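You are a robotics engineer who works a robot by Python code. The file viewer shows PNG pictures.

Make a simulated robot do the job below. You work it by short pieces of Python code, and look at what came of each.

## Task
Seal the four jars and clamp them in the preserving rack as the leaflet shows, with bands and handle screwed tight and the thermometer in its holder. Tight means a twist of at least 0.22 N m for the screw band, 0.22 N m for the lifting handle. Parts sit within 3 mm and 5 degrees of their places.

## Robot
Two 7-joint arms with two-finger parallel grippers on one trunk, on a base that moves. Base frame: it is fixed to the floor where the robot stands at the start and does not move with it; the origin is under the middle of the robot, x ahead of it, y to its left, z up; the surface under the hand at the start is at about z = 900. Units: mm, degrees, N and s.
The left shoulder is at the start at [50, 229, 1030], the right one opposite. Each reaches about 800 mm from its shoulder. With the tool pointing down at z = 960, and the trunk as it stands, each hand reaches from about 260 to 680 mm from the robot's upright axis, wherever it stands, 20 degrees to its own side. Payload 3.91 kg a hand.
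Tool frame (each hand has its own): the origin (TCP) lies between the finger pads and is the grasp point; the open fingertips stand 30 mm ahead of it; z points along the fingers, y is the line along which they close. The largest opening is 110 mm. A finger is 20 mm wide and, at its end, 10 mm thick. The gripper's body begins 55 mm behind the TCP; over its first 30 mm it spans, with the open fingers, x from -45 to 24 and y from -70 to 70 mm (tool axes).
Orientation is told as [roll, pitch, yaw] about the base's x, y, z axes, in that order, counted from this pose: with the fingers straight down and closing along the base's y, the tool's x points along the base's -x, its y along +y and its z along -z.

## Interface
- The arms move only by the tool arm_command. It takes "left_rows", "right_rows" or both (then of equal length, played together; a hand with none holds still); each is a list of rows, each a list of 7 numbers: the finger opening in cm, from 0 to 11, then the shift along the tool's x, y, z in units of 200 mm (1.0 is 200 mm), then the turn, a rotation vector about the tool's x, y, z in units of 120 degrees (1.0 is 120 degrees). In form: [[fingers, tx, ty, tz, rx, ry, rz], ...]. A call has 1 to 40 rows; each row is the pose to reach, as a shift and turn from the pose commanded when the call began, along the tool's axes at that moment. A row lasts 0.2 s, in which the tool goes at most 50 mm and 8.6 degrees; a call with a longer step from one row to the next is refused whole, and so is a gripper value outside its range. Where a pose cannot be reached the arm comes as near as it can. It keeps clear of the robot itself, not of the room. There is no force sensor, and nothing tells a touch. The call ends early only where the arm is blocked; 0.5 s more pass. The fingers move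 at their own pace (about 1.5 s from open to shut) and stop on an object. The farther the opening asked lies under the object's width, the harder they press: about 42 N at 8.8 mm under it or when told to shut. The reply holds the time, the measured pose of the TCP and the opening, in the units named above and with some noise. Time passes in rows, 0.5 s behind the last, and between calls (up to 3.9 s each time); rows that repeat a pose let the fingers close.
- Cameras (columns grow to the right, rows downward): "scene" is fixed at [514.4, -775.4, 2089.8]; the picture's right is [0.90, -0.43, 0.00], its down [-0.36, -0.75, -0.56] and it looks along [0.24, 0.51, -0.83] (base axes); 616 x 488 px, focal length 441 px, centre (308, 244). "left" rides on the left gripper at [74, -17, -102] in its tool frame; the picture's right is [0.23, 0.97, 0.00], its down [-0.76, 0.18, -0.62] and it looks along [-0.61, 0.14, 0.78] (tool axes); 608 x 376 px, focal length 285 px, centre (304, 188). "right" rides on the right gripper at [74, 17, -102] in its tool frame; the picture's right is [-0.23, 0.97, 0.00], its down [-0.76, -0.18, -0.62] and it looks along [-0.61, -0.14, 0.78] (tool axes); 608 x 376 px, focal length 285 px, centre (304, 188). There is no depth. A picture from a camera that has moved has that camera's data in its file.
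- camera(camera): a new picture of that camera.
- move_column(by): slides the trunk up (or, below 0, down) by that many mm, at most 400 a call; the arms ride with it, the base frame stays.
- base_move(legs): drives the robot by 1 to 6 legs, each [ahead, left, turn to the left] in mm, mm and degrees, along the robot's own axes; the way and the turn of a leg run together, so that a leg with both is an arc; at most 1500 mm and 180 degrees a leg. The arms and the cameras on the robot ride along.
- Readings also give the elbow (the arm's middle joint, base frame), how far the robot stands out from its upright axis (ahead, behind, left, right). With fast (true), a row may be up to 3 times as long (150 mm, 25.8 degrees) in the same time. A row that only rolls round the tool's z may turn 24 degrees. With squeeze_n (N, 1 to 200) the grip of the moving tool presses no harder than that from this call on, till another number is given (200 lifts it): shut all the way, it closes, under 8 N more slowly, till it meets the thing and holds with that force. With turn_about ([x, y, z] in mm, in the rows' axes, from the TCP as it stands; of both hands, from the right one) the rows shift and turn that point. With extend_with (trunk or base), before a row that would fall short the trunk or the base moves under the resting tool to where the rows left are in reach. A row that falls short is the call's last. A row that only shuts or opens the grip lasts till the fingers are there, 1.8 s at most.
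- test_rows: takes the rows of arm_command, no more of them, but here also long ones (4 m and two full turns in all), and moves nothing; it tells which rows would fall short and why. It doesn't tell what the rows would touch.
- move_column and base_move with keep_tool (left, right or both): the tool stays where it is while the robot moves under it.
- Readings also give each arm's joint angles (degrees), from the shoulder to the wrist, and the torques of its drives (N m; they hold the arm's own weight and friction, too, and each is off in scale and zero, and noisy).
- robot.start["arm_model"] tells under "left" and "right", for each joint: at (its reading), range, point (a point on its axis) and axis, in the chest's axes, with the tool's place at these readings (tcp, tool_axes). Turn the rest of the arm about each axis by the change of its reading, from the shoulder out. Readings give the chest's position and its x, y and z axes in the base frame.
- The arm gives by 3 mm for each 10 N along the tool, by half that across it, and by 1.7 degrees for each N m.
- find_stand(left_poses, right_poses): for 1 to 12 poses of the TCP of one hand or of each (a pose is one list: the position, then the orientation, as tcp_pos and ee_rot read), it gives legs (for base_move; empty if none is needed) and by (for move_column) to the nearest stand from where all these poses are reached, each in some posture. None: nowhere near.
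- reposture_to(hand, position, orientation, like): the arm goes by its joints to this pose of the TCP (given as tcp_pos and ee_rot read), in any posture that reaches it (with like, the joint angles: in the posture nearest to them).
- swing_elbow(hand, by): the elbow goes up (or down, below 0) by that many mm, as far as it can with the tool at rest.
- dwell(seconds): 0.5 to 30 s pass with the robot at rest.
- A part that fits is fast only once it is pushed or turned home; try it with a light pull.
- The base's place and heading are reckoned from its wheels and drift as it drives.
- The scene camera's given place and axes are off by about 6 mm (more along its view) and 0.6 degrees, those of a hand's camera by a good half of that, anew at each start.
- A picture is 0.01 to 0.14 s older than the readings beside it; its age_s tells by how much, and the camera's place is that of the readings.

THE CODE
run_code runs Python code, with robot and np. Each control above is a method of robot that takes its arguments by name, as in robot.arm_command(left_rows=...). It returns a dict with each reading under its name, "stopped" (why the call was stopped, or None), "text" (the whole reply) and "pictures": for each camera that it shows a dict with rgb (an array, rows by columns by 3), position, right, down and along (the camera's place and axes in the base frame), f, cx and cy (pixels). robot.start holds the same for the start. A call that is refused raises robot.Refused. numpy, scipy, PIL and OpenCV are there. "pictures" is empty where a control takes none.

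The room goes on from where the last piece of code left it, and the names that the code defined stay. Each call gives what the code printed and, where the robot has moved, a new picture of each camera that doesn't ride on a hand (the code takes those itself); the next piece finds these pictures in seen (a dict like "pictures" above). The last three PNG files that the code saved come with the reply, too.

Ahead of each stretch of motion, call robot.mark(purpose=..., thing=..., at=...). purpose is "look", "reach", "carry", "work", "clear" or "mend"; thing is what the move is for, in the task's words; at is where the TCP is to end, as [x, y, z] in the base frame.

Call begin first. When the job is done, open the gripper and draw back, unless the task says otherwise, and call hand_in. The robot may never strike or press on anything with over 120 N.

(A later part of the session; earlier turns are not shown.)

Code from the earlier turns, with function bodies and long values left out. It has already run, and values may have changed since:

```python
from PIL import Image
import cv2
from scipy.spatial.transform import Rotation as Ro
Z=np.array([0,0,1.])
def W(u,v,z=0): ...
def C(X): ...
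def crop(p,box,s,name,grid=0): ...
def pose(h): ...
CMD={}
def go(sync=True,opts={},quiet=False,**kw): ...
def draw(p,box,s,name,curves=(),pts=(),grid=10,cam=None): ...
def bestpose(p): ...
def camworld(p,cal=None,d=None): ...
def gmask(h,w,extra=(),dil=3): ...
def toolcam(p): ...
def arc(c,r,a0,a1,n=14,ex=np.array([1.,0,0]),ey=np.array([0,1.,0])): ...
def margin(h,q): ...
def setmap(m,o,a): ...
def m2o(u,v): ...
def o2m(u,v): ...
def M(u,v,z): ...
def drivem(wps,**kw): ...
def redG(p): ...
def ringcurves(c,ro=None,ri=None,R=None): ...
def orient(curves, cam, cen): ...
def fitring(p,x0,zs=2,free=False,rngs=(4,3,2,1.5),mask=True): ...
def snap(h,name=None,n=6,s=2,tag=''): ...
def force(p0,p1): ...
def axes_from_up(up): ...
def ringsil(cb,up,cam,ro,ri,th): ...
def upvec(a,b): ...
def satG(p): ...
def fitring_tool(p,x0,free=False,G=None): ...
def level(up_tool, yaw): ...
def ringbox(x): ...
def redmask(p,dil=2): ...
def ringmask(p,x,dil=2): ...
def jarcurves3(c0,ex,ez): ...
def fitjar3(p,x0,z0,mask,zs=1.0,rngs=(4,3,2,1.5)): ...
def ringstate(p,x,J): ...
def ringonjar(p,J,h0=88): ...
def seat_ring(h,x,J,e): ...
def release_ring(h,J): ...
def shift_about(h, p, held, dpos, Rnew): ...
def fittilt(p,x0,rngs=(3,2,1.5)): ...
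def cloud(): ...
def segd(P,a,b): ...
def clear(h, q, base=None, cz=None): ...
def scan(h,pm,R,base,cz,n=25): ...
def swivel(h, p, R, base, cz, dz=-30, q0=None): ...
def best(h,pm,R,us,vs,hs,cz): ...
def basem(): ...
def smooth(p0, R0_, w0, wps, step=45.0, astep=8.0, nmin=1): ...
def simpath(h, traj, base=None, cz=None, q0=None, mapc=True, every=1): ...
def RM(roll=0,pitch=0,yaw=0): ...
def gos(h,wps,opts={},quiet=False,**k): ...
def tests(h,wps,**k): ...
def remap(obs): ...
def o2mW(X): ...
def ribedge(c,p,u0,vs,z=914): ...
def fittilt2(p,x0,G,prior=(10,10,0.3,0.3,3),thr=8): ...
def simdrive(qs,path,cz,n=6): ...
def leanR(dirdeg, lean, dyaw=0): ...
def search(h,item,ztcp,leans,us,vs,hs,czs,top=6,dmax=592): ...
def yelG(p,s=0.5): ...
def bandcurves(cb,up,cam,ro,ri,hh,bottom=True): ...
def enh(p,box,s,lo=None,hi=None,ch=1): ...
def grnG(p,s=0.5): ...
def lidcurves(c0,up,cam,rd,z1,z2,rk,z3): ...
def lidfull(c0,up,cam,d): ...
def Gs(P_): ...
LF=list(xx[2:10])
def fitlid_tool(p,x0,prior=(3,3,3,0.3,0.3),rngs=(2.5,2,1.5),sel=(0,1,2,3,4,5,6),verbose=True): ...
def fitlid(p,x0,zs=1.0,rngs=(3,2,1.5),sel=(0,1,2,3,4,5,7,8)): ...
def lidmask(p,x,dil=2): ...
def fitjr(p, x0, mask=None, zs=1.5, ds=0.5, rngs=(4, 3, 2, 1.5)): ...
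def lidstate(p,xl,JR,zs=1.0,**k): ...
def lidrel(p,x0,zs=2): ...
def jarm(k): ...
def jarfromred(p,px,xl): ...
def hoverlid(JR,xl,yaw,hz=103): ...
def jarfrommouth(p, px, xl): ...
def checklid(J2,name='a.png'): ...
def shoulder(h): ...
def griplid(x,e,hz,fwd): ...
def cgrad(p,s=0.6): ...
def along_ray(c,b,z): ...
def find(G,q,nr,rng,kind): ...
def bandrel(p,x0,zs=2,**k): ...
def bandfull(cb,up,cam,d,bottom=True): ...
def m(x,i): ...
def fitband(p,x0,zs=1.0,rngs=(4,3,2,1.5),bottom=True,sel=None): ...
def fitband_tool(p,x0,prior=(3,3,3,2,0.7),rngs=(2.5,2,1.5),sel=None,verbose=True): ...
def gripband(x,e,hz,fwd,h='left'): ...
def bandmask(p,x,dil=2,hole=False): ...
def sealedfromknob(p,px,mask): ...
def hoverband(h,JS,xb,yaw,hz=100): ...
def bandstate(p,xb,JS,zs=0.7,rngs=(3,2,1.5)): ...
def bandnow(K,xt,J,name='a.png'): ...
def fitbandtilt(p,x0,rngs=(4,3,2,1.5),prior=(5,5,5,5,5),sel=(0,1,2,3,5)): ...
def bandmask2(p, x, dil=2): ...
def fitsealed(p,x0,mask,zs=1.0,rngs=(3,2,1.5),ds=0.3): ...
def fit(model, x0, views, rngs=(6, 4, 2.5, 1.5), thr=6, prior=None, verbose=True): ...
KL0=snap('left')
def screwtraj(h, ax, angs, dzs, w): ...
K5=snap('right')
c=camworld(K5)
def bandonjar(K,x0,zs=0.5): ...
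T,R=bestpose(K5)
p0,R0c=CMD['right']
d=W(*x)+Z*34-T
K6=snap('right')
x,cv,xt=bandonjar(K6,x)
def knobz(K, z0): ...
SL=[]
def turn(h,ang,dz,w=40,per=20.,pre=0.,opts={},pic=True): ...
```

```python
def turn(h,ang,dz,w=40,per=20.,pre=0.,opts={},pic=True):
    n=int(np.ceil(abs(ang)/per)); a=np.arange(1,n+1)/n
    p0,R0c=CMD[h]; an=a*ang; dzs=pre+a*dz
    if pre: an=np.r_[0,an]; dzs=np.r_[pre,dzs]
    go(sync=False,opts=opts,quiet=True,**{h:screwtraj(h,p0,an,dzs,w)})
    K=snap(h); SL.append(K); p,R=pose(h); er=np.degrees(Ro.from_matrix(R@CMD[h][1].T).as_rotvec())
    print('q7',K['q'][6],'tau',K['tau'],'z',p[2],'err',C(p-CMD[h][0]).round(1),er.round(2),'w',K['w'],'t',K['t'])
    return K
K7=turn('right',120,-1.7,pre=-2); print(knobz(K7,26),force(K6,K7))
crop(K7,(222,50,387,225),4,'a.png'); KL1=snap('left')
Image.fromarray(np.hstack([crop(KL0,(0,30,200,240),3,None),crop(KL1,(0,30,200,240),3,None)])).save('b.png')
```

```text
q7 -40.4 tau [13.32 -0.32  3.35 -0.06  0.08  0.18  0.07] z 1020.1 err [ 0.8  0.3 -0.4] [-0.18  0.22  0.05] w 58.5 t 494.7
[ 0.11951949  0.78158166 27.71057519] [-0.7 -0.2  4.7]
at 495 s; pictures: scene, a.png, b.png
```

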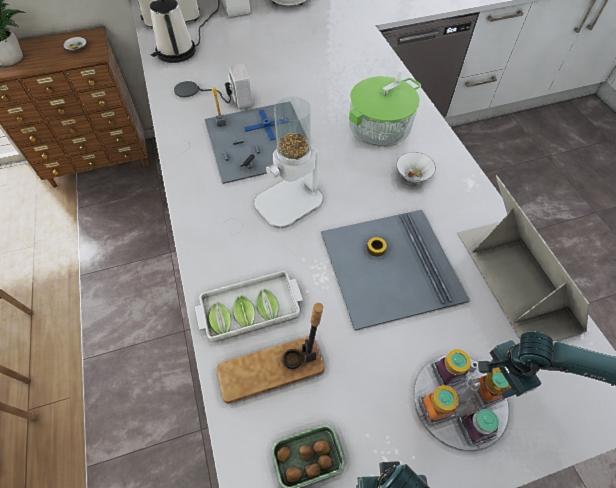

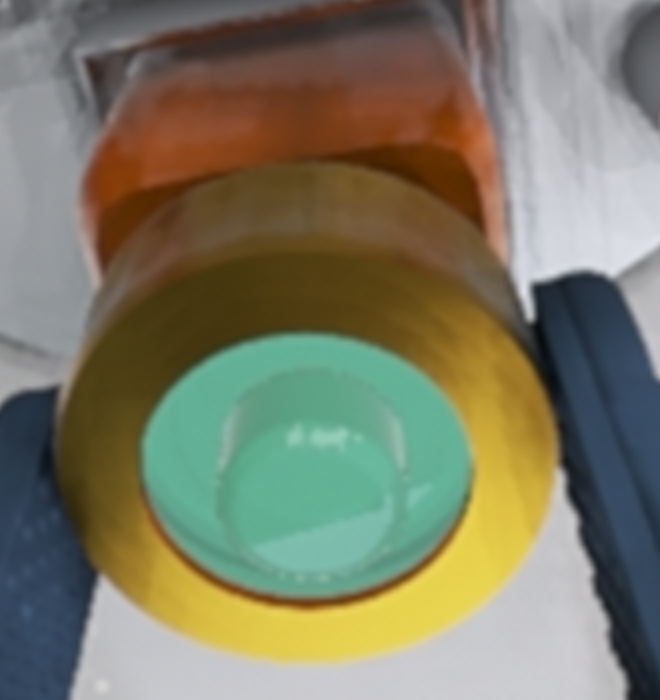

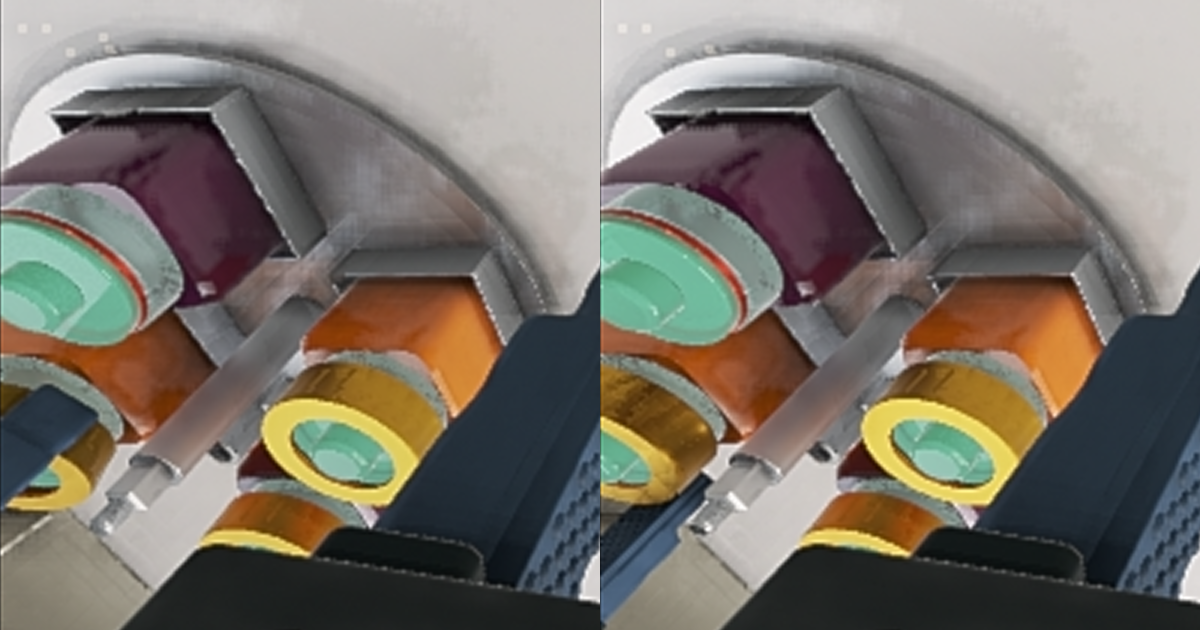

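```python
K8=turn('right',100,-1.2); print(knobz(K8,26),force(K6,K8),bestpose(K6)[0][2],bestpose(K7)[0][2],bestpose(K8)[0][2])
crop(K8,(222,50,387,225),4,'a.png'); KL2=snap('left')
Image.fromarray(np.hstack([crop(KL1,(0,135,70,215),9,None),crop(KL2,(0,135,70,215),9,None)])).save('b.png')
```

```text
q7 59.5 tau [12.81 -0.57  3.46 -0.6   0.12  0.3   0.14] z 1020.1 err [1.  0.4 0.8] [ 0.25  0.14 -0.15] w 58.5 t 496.3
[ 0.04074096 -0.68725806 27.23840001] [-0.3 -1.6  6. ] 1023.7096311421028 1021.154003473217 1020.8532113670575
at 496 s; pictures: scene, a.png, b.png
```

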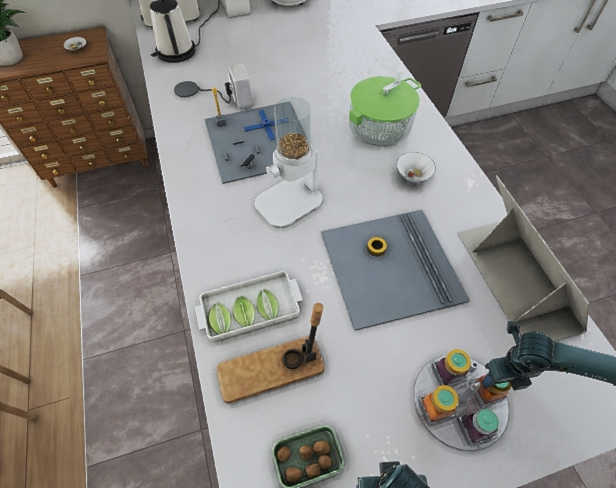

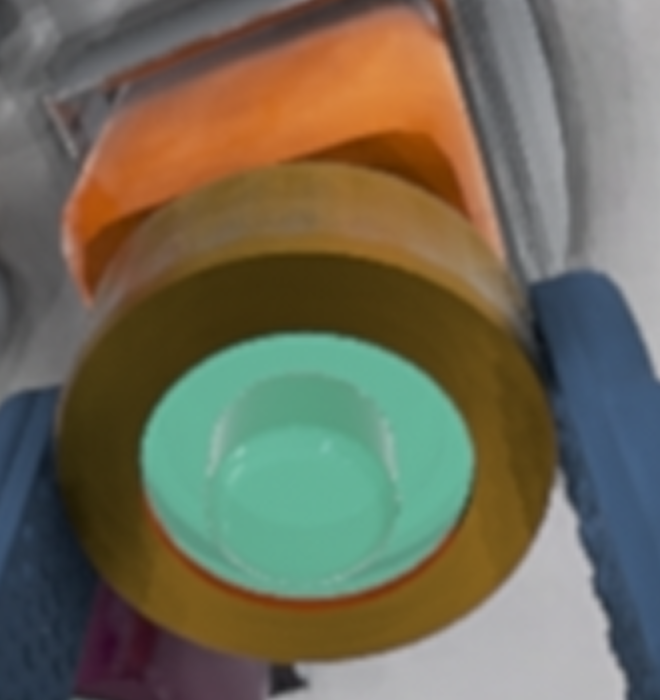

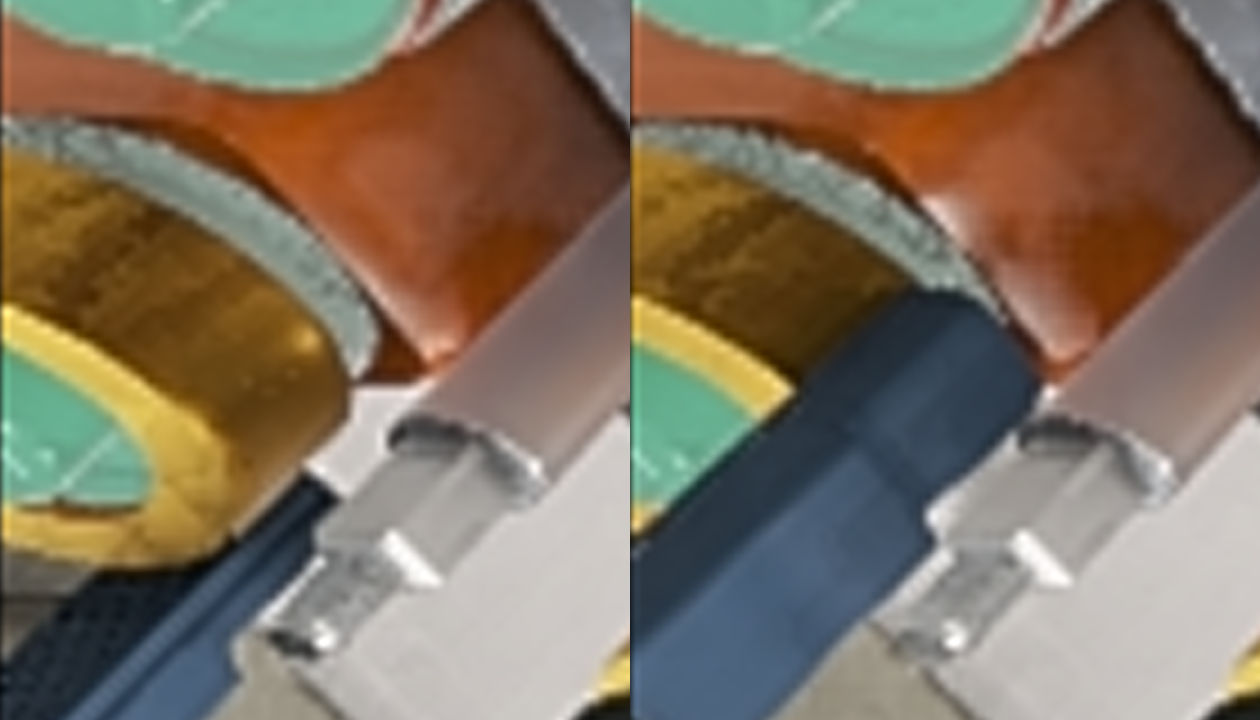

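```python
K9=turn('right',45,-0.4,per=15); print(knobz(K9,26),force(K6,K9),bestpose(K9)[0][2])
KL3=snap('left')
Image.fromarray(np.hstack([crop(KL2,(0,30,200,240),3,None),crop(KL3,(0,30,200,240),3,None)])).save('b.png')
```

```text
q7 103.8 tau [13.11 -0.7   3.15 -0.64  0.13  0.27  0.1 ] z 1019.6 err [0.8 0.6 0.7] [ 0.22  0.01 -0.05] w 58.5 t 497.2
[ 0.2540531  -1.03969184 25.33665448] [-0.4 -1.7  5.9] 1020.376406463601
at 497 s; pictures: scene, b.png
```

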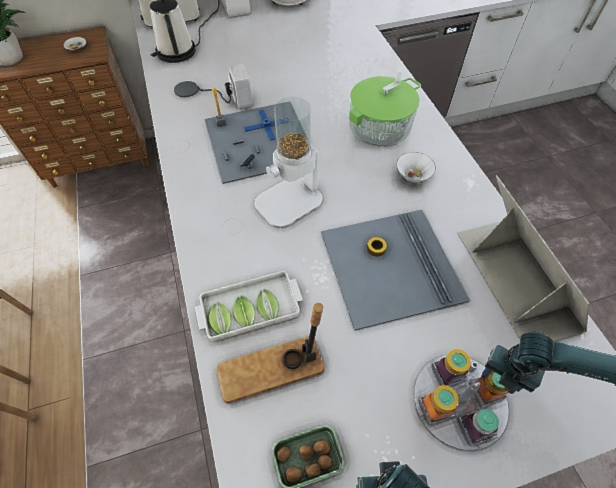

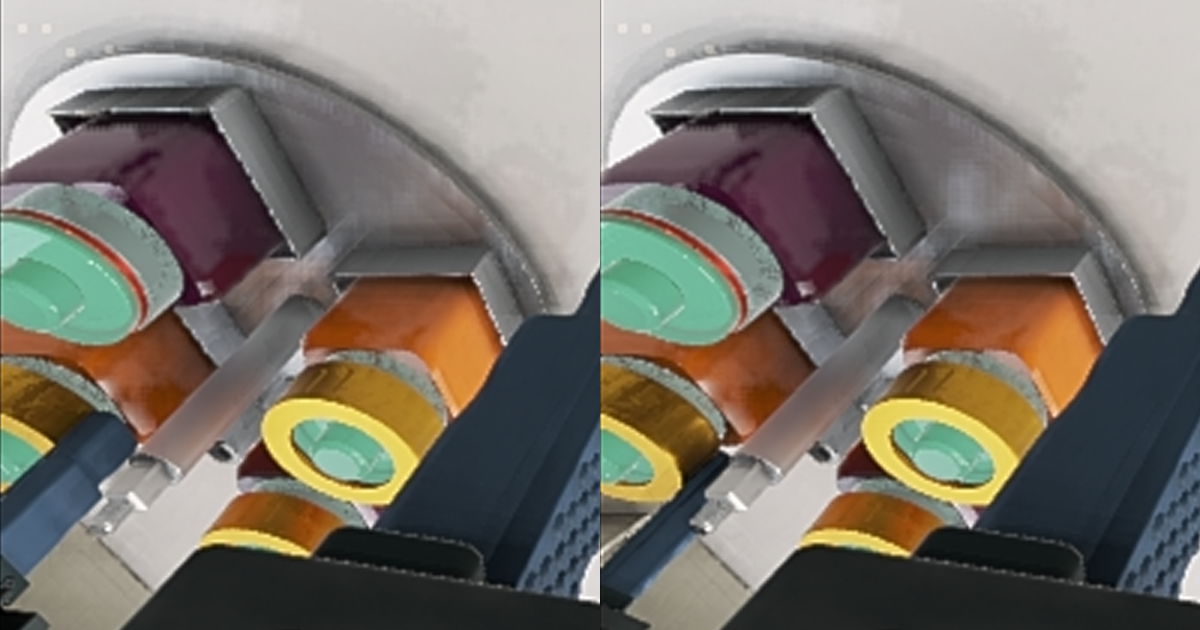

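```python
for k in range(2):
    K9=turn('right',31,-0.3,per=16); print(knobz(K9,25),force(K6,K9),bestpose(K9)[0][2])
    if K9['tau'][6]>0.25: break
KL3=snap('left')
Image.fromarray(np.hstack([crop(KL2,(0,30,200,240),3,None),crop(KL3,(0,30,200,240),3,None)])).save('b.png'); crop(K9,(200,20,410,225),4,'a.png');
```

```text
q7 134.4 tau [12.99 -0.64  3.46 -0.8   0.07  0.3   0.08] z 1019.9 err [0.  0.1 1.3] [ 0.1   0.1  -0.05] w 58.5 t 497.9
[ 0.47546107 -0.86001492 23.74936669] [-0.3 -2.2  6. ] 1020.3749610164065
q7 165.1 tau [13.33 -0.93  3.26 -1.06  0.23  0.34  0.01] z 1019.5 err [-0.   0.4  1.2] [ 0.14  0.03 -0.05] w 58.5 t 498.8
[ 0.11811762 -0.55764113 23.41652986] [-0.3 -2.5  5.8] 1019.7015305365735
at 499 s; pictures: scene, b.png, a.png
```

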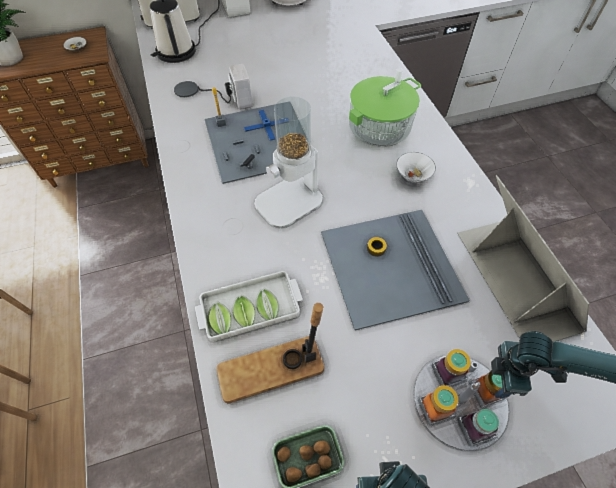

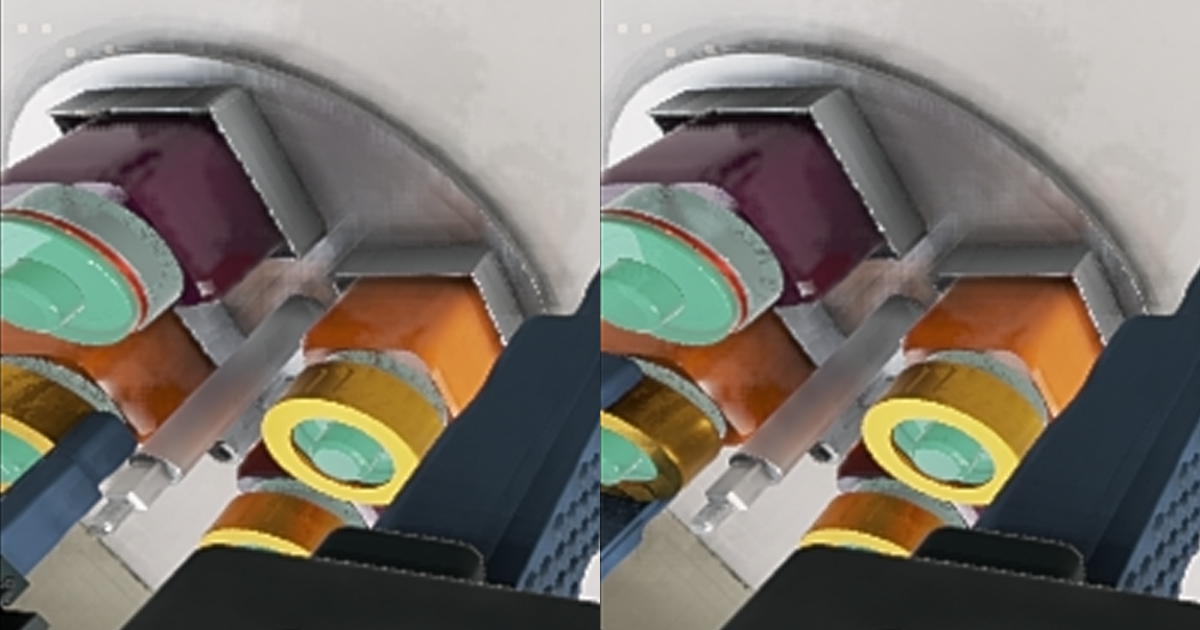

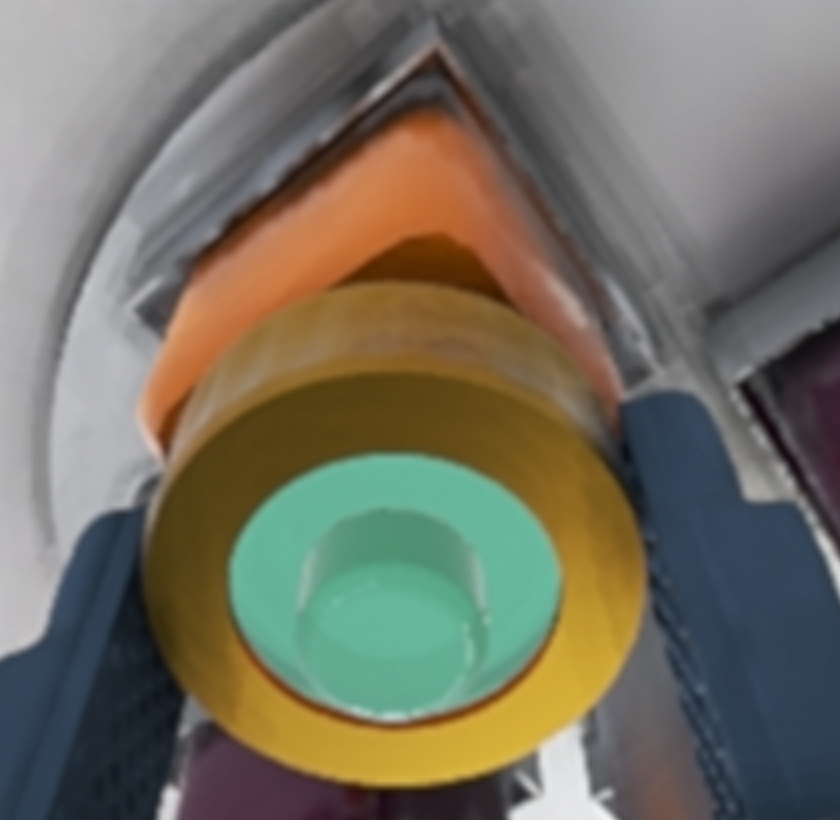

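```python
def rewind(h,ang,dz=1.5,wopen=68,close=True,w=40):
    p0,R0c=CMD[h]; n=int(np.ceil(abs(ang)/23.5)); a=np.arange(1,n+1)/n
    tr=[(p0+Z*dz,R0c,wopen)]*3+screwtraj(h,p0,-a*ang,np.full(n,dz),wopen)
    if close: tr+=[(tr[-1][0],tr[-1][1],w)]*4
    go(sync=False,**{h:tr})
    return snap(h)
K10=rewind('right',327)
x,cv,xt=bandonjar(K10,[1061.3,-563,986.2],zs=1); print(knobz(K10,23.5),K10['tau'])
draw(camworld(K10),(222,50,387,225),4,'a.png',cv);
```

```text
right n 21 t 503.8 at [1060.9 -563.9 1019.2] err [ 0.4  0.  -0.6] [-0.14  0.03  0.05] w 58.7 q [94.9, 30.8, -98.2, 84.0, -85.2, 84.9, -160.0] cz 1213.4
fit [1060.62 -562.84  985.13] n 98 of 126 med 0.37 inl 0.77
band in tool [-0.63  0.02 33.47]
[-0.24466403 -0.1211643  22.31369367] [15.13 -0.77  5.46  0.16  0.1   0.14  0.03]
at 504 s; pictures: scene, a.png
```

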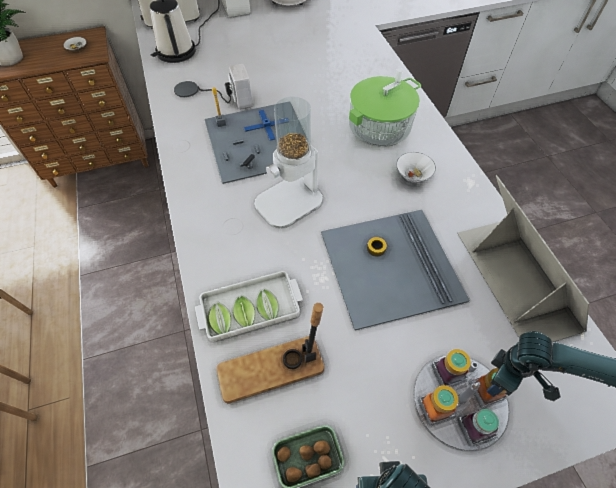

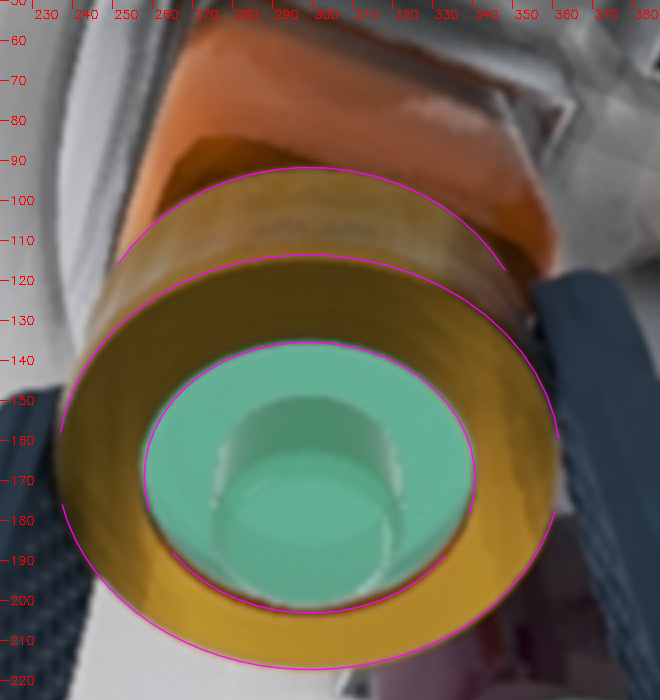

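```python
for k in range(5):
    K9=turn('right',30,-0.33,per=15,pre=-1.2 if k==0 else 0); print('  ',knobz(K9,22).round(1),force(K10,K9))
    if K9['tau'][6]>0.18: break
KL3=snap('left')
Image.fromarray(np.hstack([crop(KL2,(0,30,200,240),3,None),crop(KL3,(0,30,200,240),3,None)])).save('b.png'); crop(K9,(200,20,410,225),4,'a.png');
```

```text
q7 -130.0 tau [14.05  0.14  3.75 -0.04 -0.03  0.38  0.06] z 1018.9 err [0.4 0.  0.6] [ 0.    0.   -0.05] w 58.7 t 504.8
   [-0.1  0.2 22. ] [-2.2  0.3  2.6]
q7 -100.1 tau [14.02  0.31  4.16 -0.16  0.09  0.55  0.08] z 1016.6 err [ 0.2 -0.  -1.4] [0.12 0.16 0.05] w 58.7 t 505.5
   [ 0.5  0.9 20.7] [-2.4  0.6  2.1]
q7 -70.3 tau [13.63  0.51  3.64 -0.26 -0.07  0.43  0.08] z 1016.4 err [ 0.4 -0.1 -1.2] [ 0.01  0.22 -0.05] w 58.7 t 506.3
   [ 0.5  0.9 21. ] [-2.8 -0.1  3.3]
q7 -40.3 tau [14.28  0.63  3.68 -0.26  0.11  0.46  0.09] z 1017.2 err [ 0.1  0.5 -0.1] [-0.09  0.11  0.15] w 58.7 t 507.1
   [ 0.4  0.8 21.5] [-3.2  0.5  2. ]
q7 -10.2 tau [13.89  0.31  3.77 -0.61 -0.02  0.48  0.04] z 1016.9 err [ 0.2  0.6 -0.1] [ 0.12  0.16 -0.35] w 58.7 t 507.8
   [ 0.7  0.7 21.3] [-2.6 -0.7  3.1]
at 508 s; pictures: scene, b.png, a.png
```

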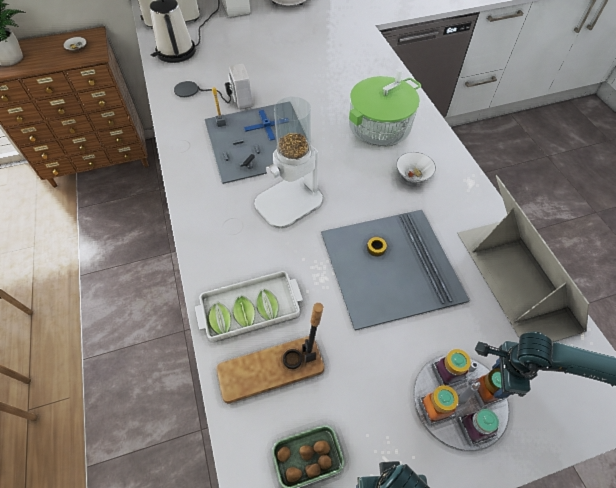

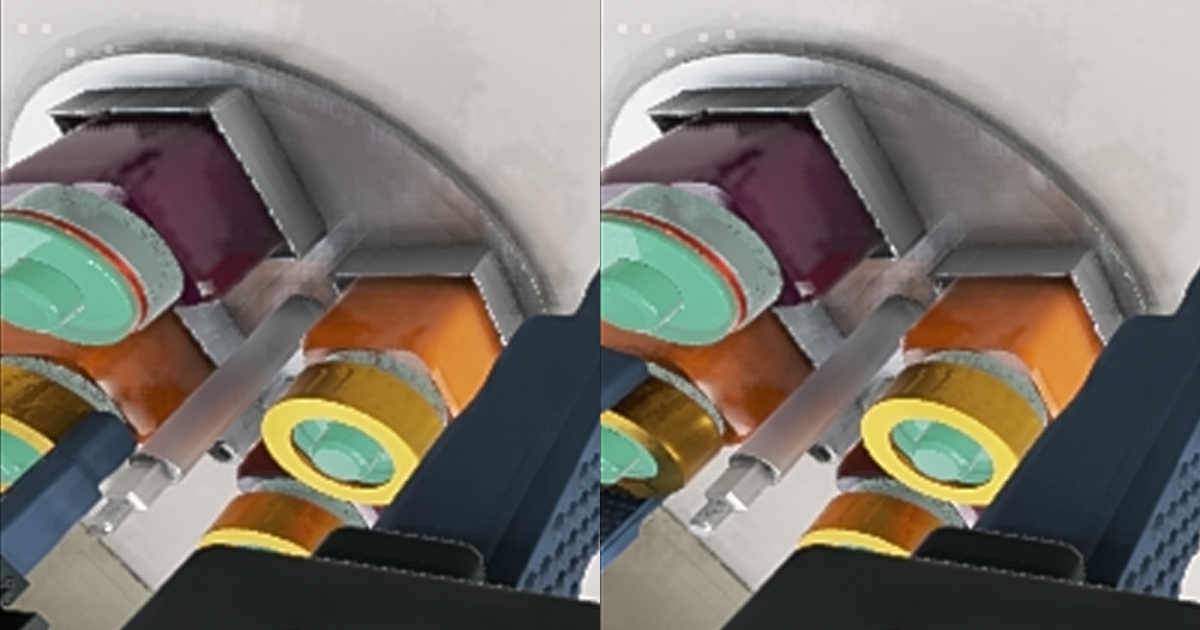

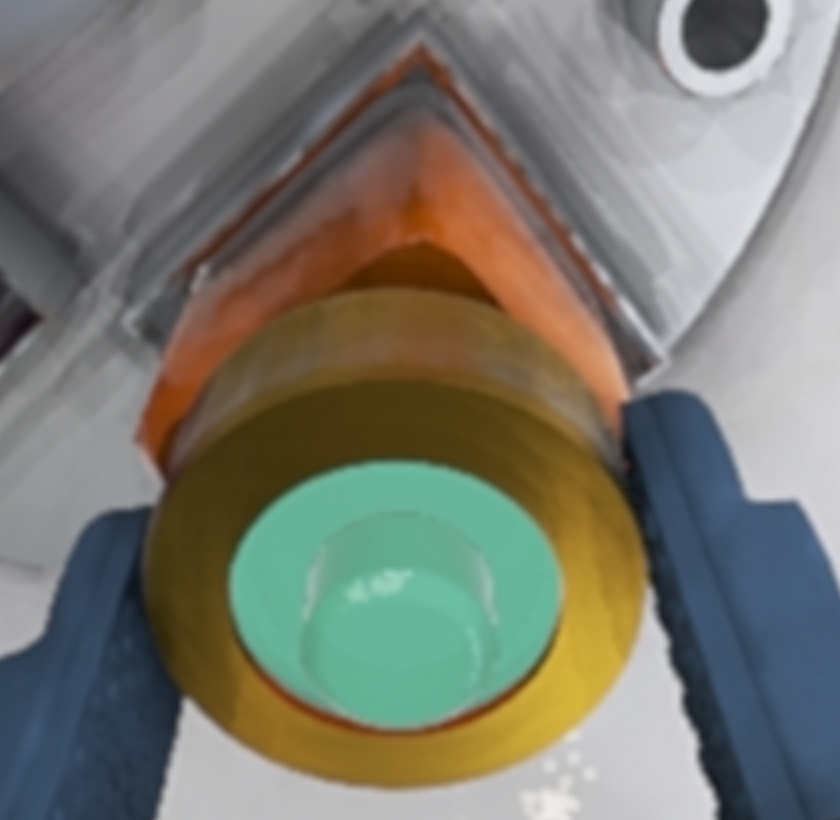

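```python
for k in range(5):
    K9=turn('right',30,-0.33,per=15); print('  ',knobz(K9,21).round(1),force(K10,K9))
    if K9['tau'][6]>0.18: break
KL3=snap('left')
Image.fromarray(np.hstack([crop(KL2,(0,30,200,240),3,None),crop(KL3,(0,30,200,240),3,None)])).save('b.png'); crop(K9,(200,20,410,225),4,'a.png');
```

```text
q7 19.5 tau [14.32 -1.26  4.2  -0.44  0.07  0.19  0.14] z 1017.9 err [-0.8  1.9  1.3] [0.   0.   0.05] w 58.7 t 508.7
   [ 0.5  0.2 21.5] [ 0.1 -1.5  3.1]
q7 49.7 tau [14.7  -0.53  4.27  0.27  0.38  0.21  0.12] z 1015.8 err [-0.1  0.3 -0.5] [ 0.4  -0.04 -0.15] w 58.7 t 509.7
   [ 0.7 -0.2 20.9] [-1.1  0.9  1.2]
q7 79.1 tau [14.66  0.92  3.4  -0.97 -0.27  0.41  0.28] z 1015.4 err [-1.4 -0.4 -0.6] [0.12 0.16 0.35] w 58.6 t 510.4
   [ 0.2 -1.  25.2] [-4.1 -1.5  2.3]
at 510 s; pictures: scene, b.png, a.png
```

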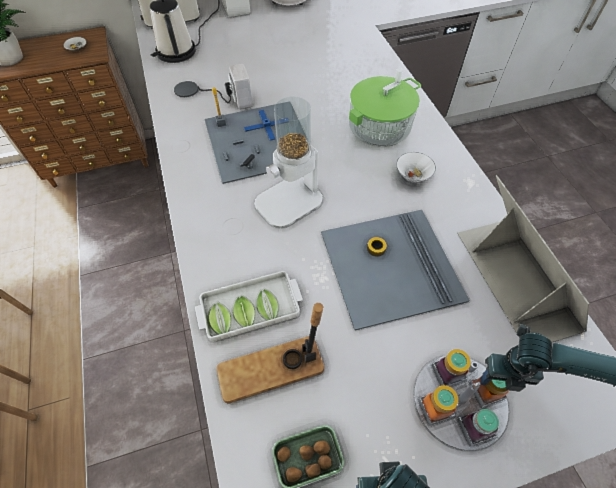

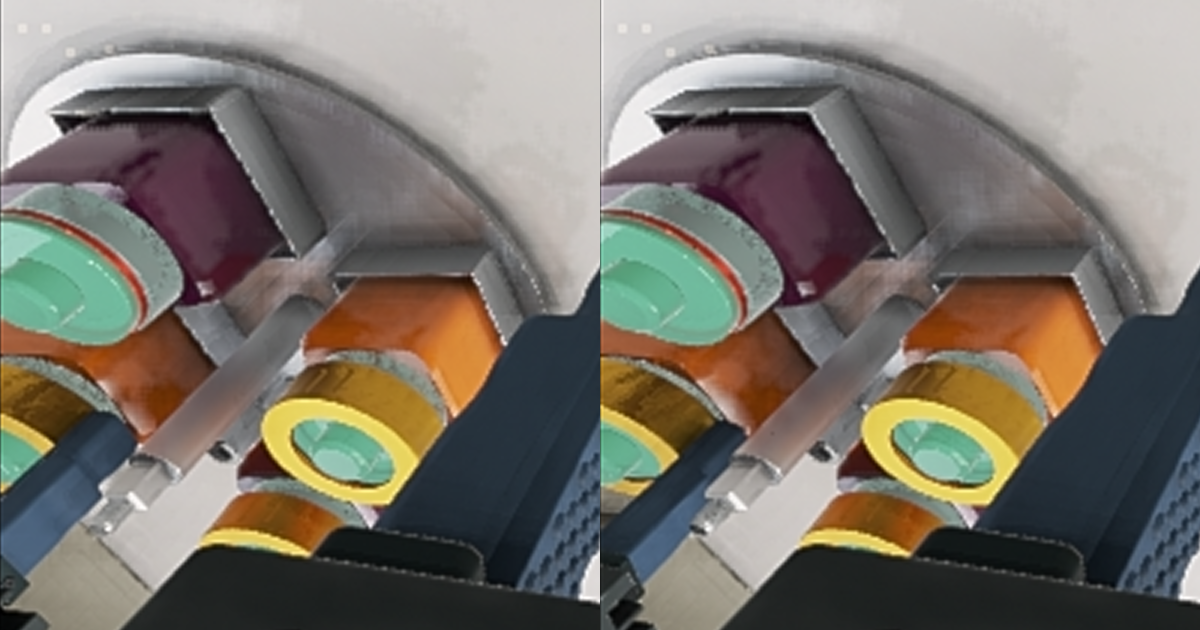

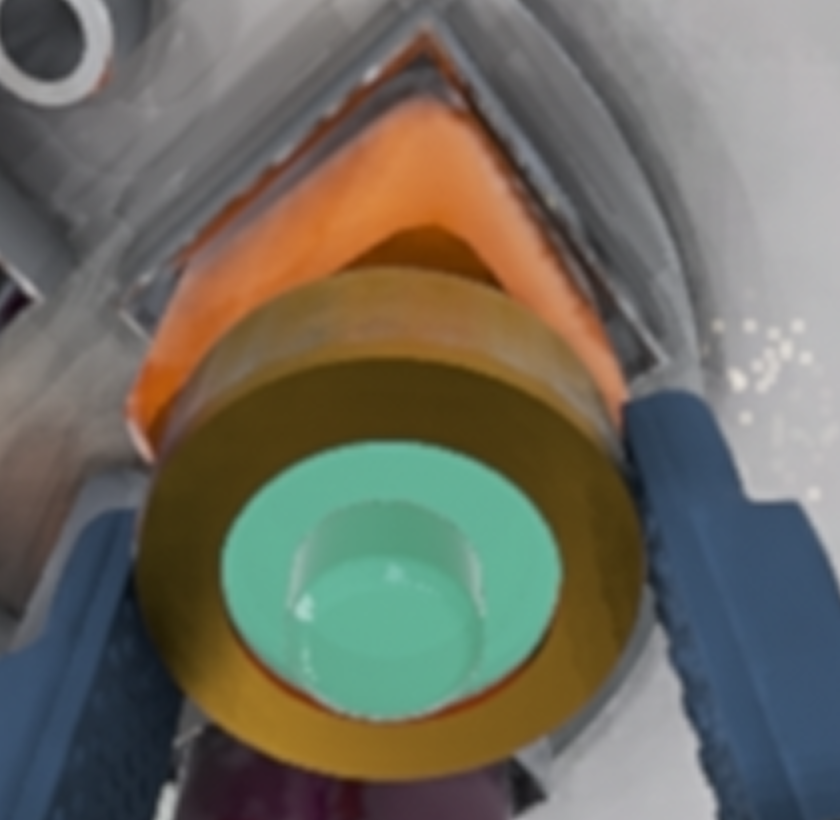

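```python
K11=turn('right',4,0,opts=dict(squeeze_n=45))
x,cv,xt=bandonjar(K11,[1061.3,-563,983],zs=1)
KL4=snap('left')
Image.fromarray(np.hstack([crop(KL3,(0,30,200,240),3,None),crop(KL4,(0,30,200,240),3,None)])).save('b.png'); draw(camworld(K11),(200,20,410,225),4,'a.png',cv);
```

```text
q7 83.0 tau [14.24  0.64  3.71 -1.39 -0.17  0.57  0.21] z 1015.2 err [-1.3 -0.  -0.8] [0.13 0.15 0.35] w 57.2 t 511.0
fit [1060.24 -562.59  983.37] n 101 of 126 med 0.46 inl 0.76
band in tool [ 1.64 -0.3  32.54]
at 511 s; pictures: scene, b.png, a.png
```

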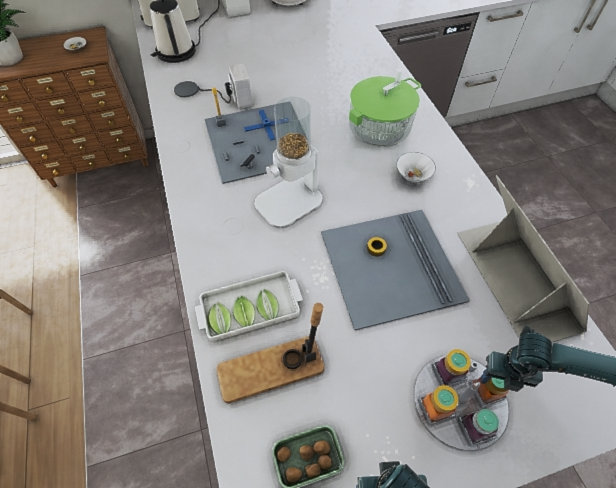

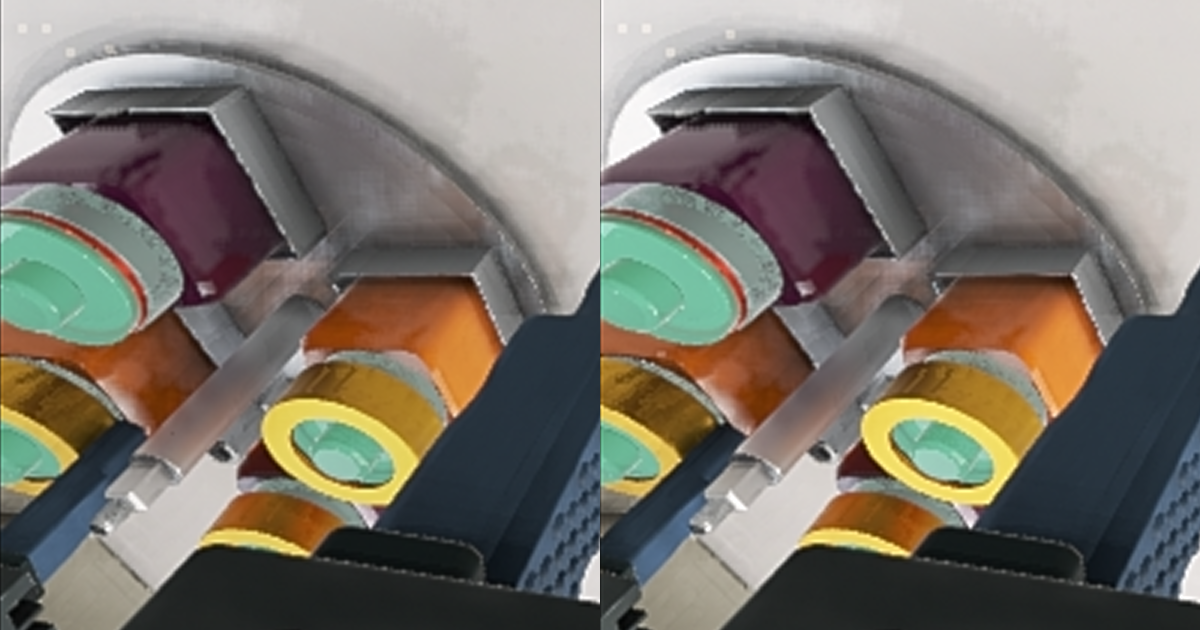

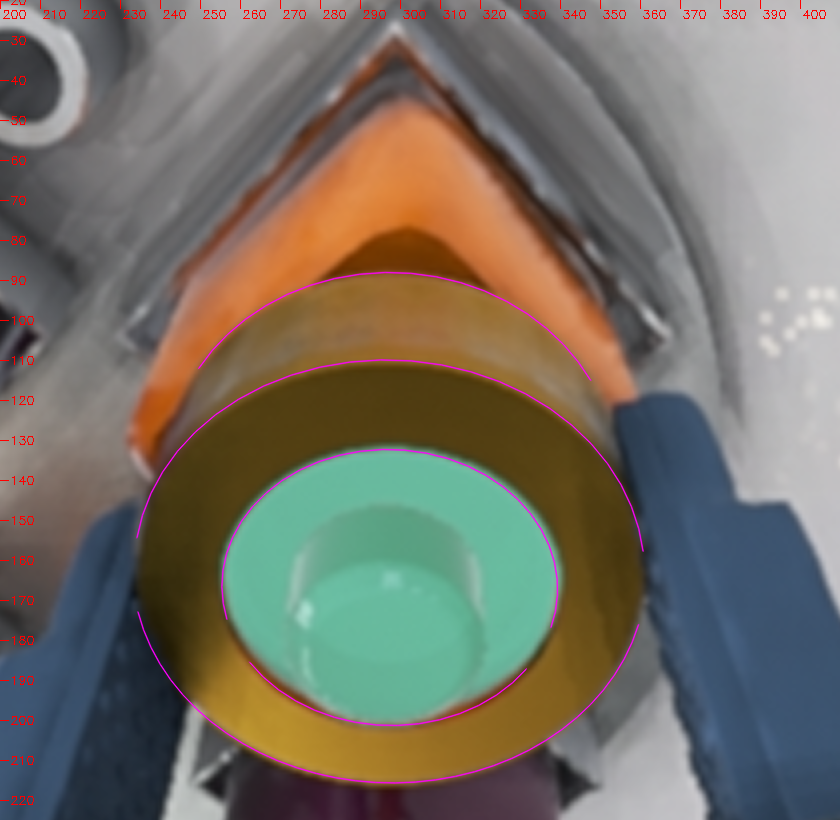

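```python
def rackshift(A,B,box=(20,55,190,140)):
    a=A['rgb'][box[1]:box[3],box[0]:box[2]].mean(2).astype(np.float32); b=B['rgb'][box[1]:box[3],box[0]:box[2]].mean(2).astype(np.float32)
    (dx,dy),r=cv2.phaseCorrelate(a,b,cv2.createHanningWindow(a.shape[::-1],cv2.CV_32F)); return round(dx,2),round(dy,2)
K12=turn('right',10,-0.1,per=5)
x,cv,xt=bandonjar(K12,x,zs=1)
KL5=snap('left'); print(rackshift(KL0,KL4),rackshift(KL0,KL5))
Image.fromarray(np.hstack([crop(KL4,(0,135,70,215),9,None),crop(KL5,(0,135,70,215),9,None)])).save('b.png'); draw(camworld(K12),(200,20,410,225),4,'a.png',cv);
```

```text
q7 90.9 tau [15.31  3.    3.81 -2.9  -0.38  0.59  1.29] z 1015.9 err [-1.7 -0.4  0. ] [-0.26  0.3   2.35] w 56.9 t 511.9
fit [1060.44 -562.29  983.47] n 100 of 126 med 0.54 inl 0.79
band in tool [ 3.25 -0.27 32.52]
(-0.13, -0.13) (-0.27, -0.32)
at 512 s; pictures: scene, b.png, a.png
```

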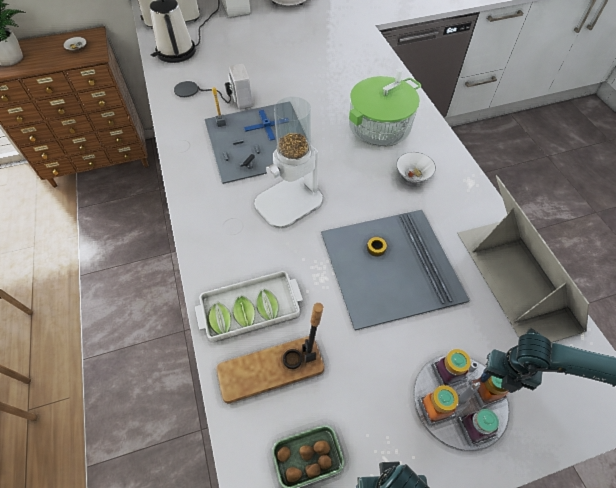

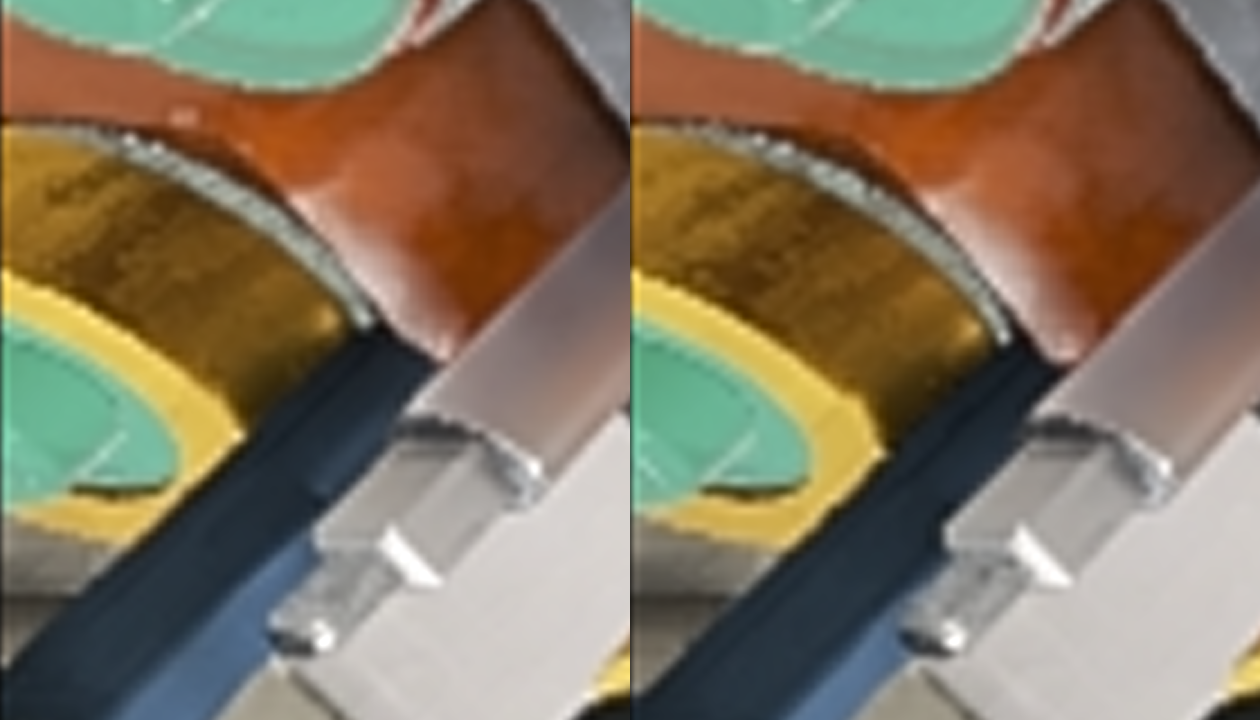

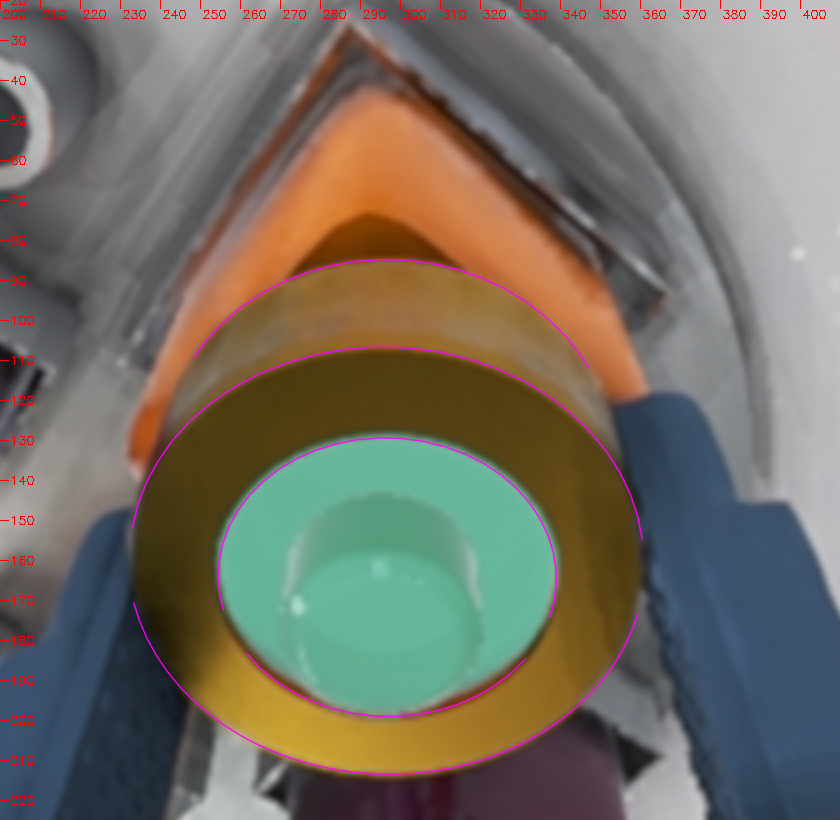

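```python
import inspect
from PIL import Image
S0=robot.camera(camera='scene')['pictures']['scene']
Image.fromarray(S0['rgb']).resize((1232,976),Image.LANCZOS).save('s.png')
KLa=snap('left','l.png'); KRa=snap('right','r.png')
```

```text
at 512 s; pictures: s.png, l.png, r.png
```

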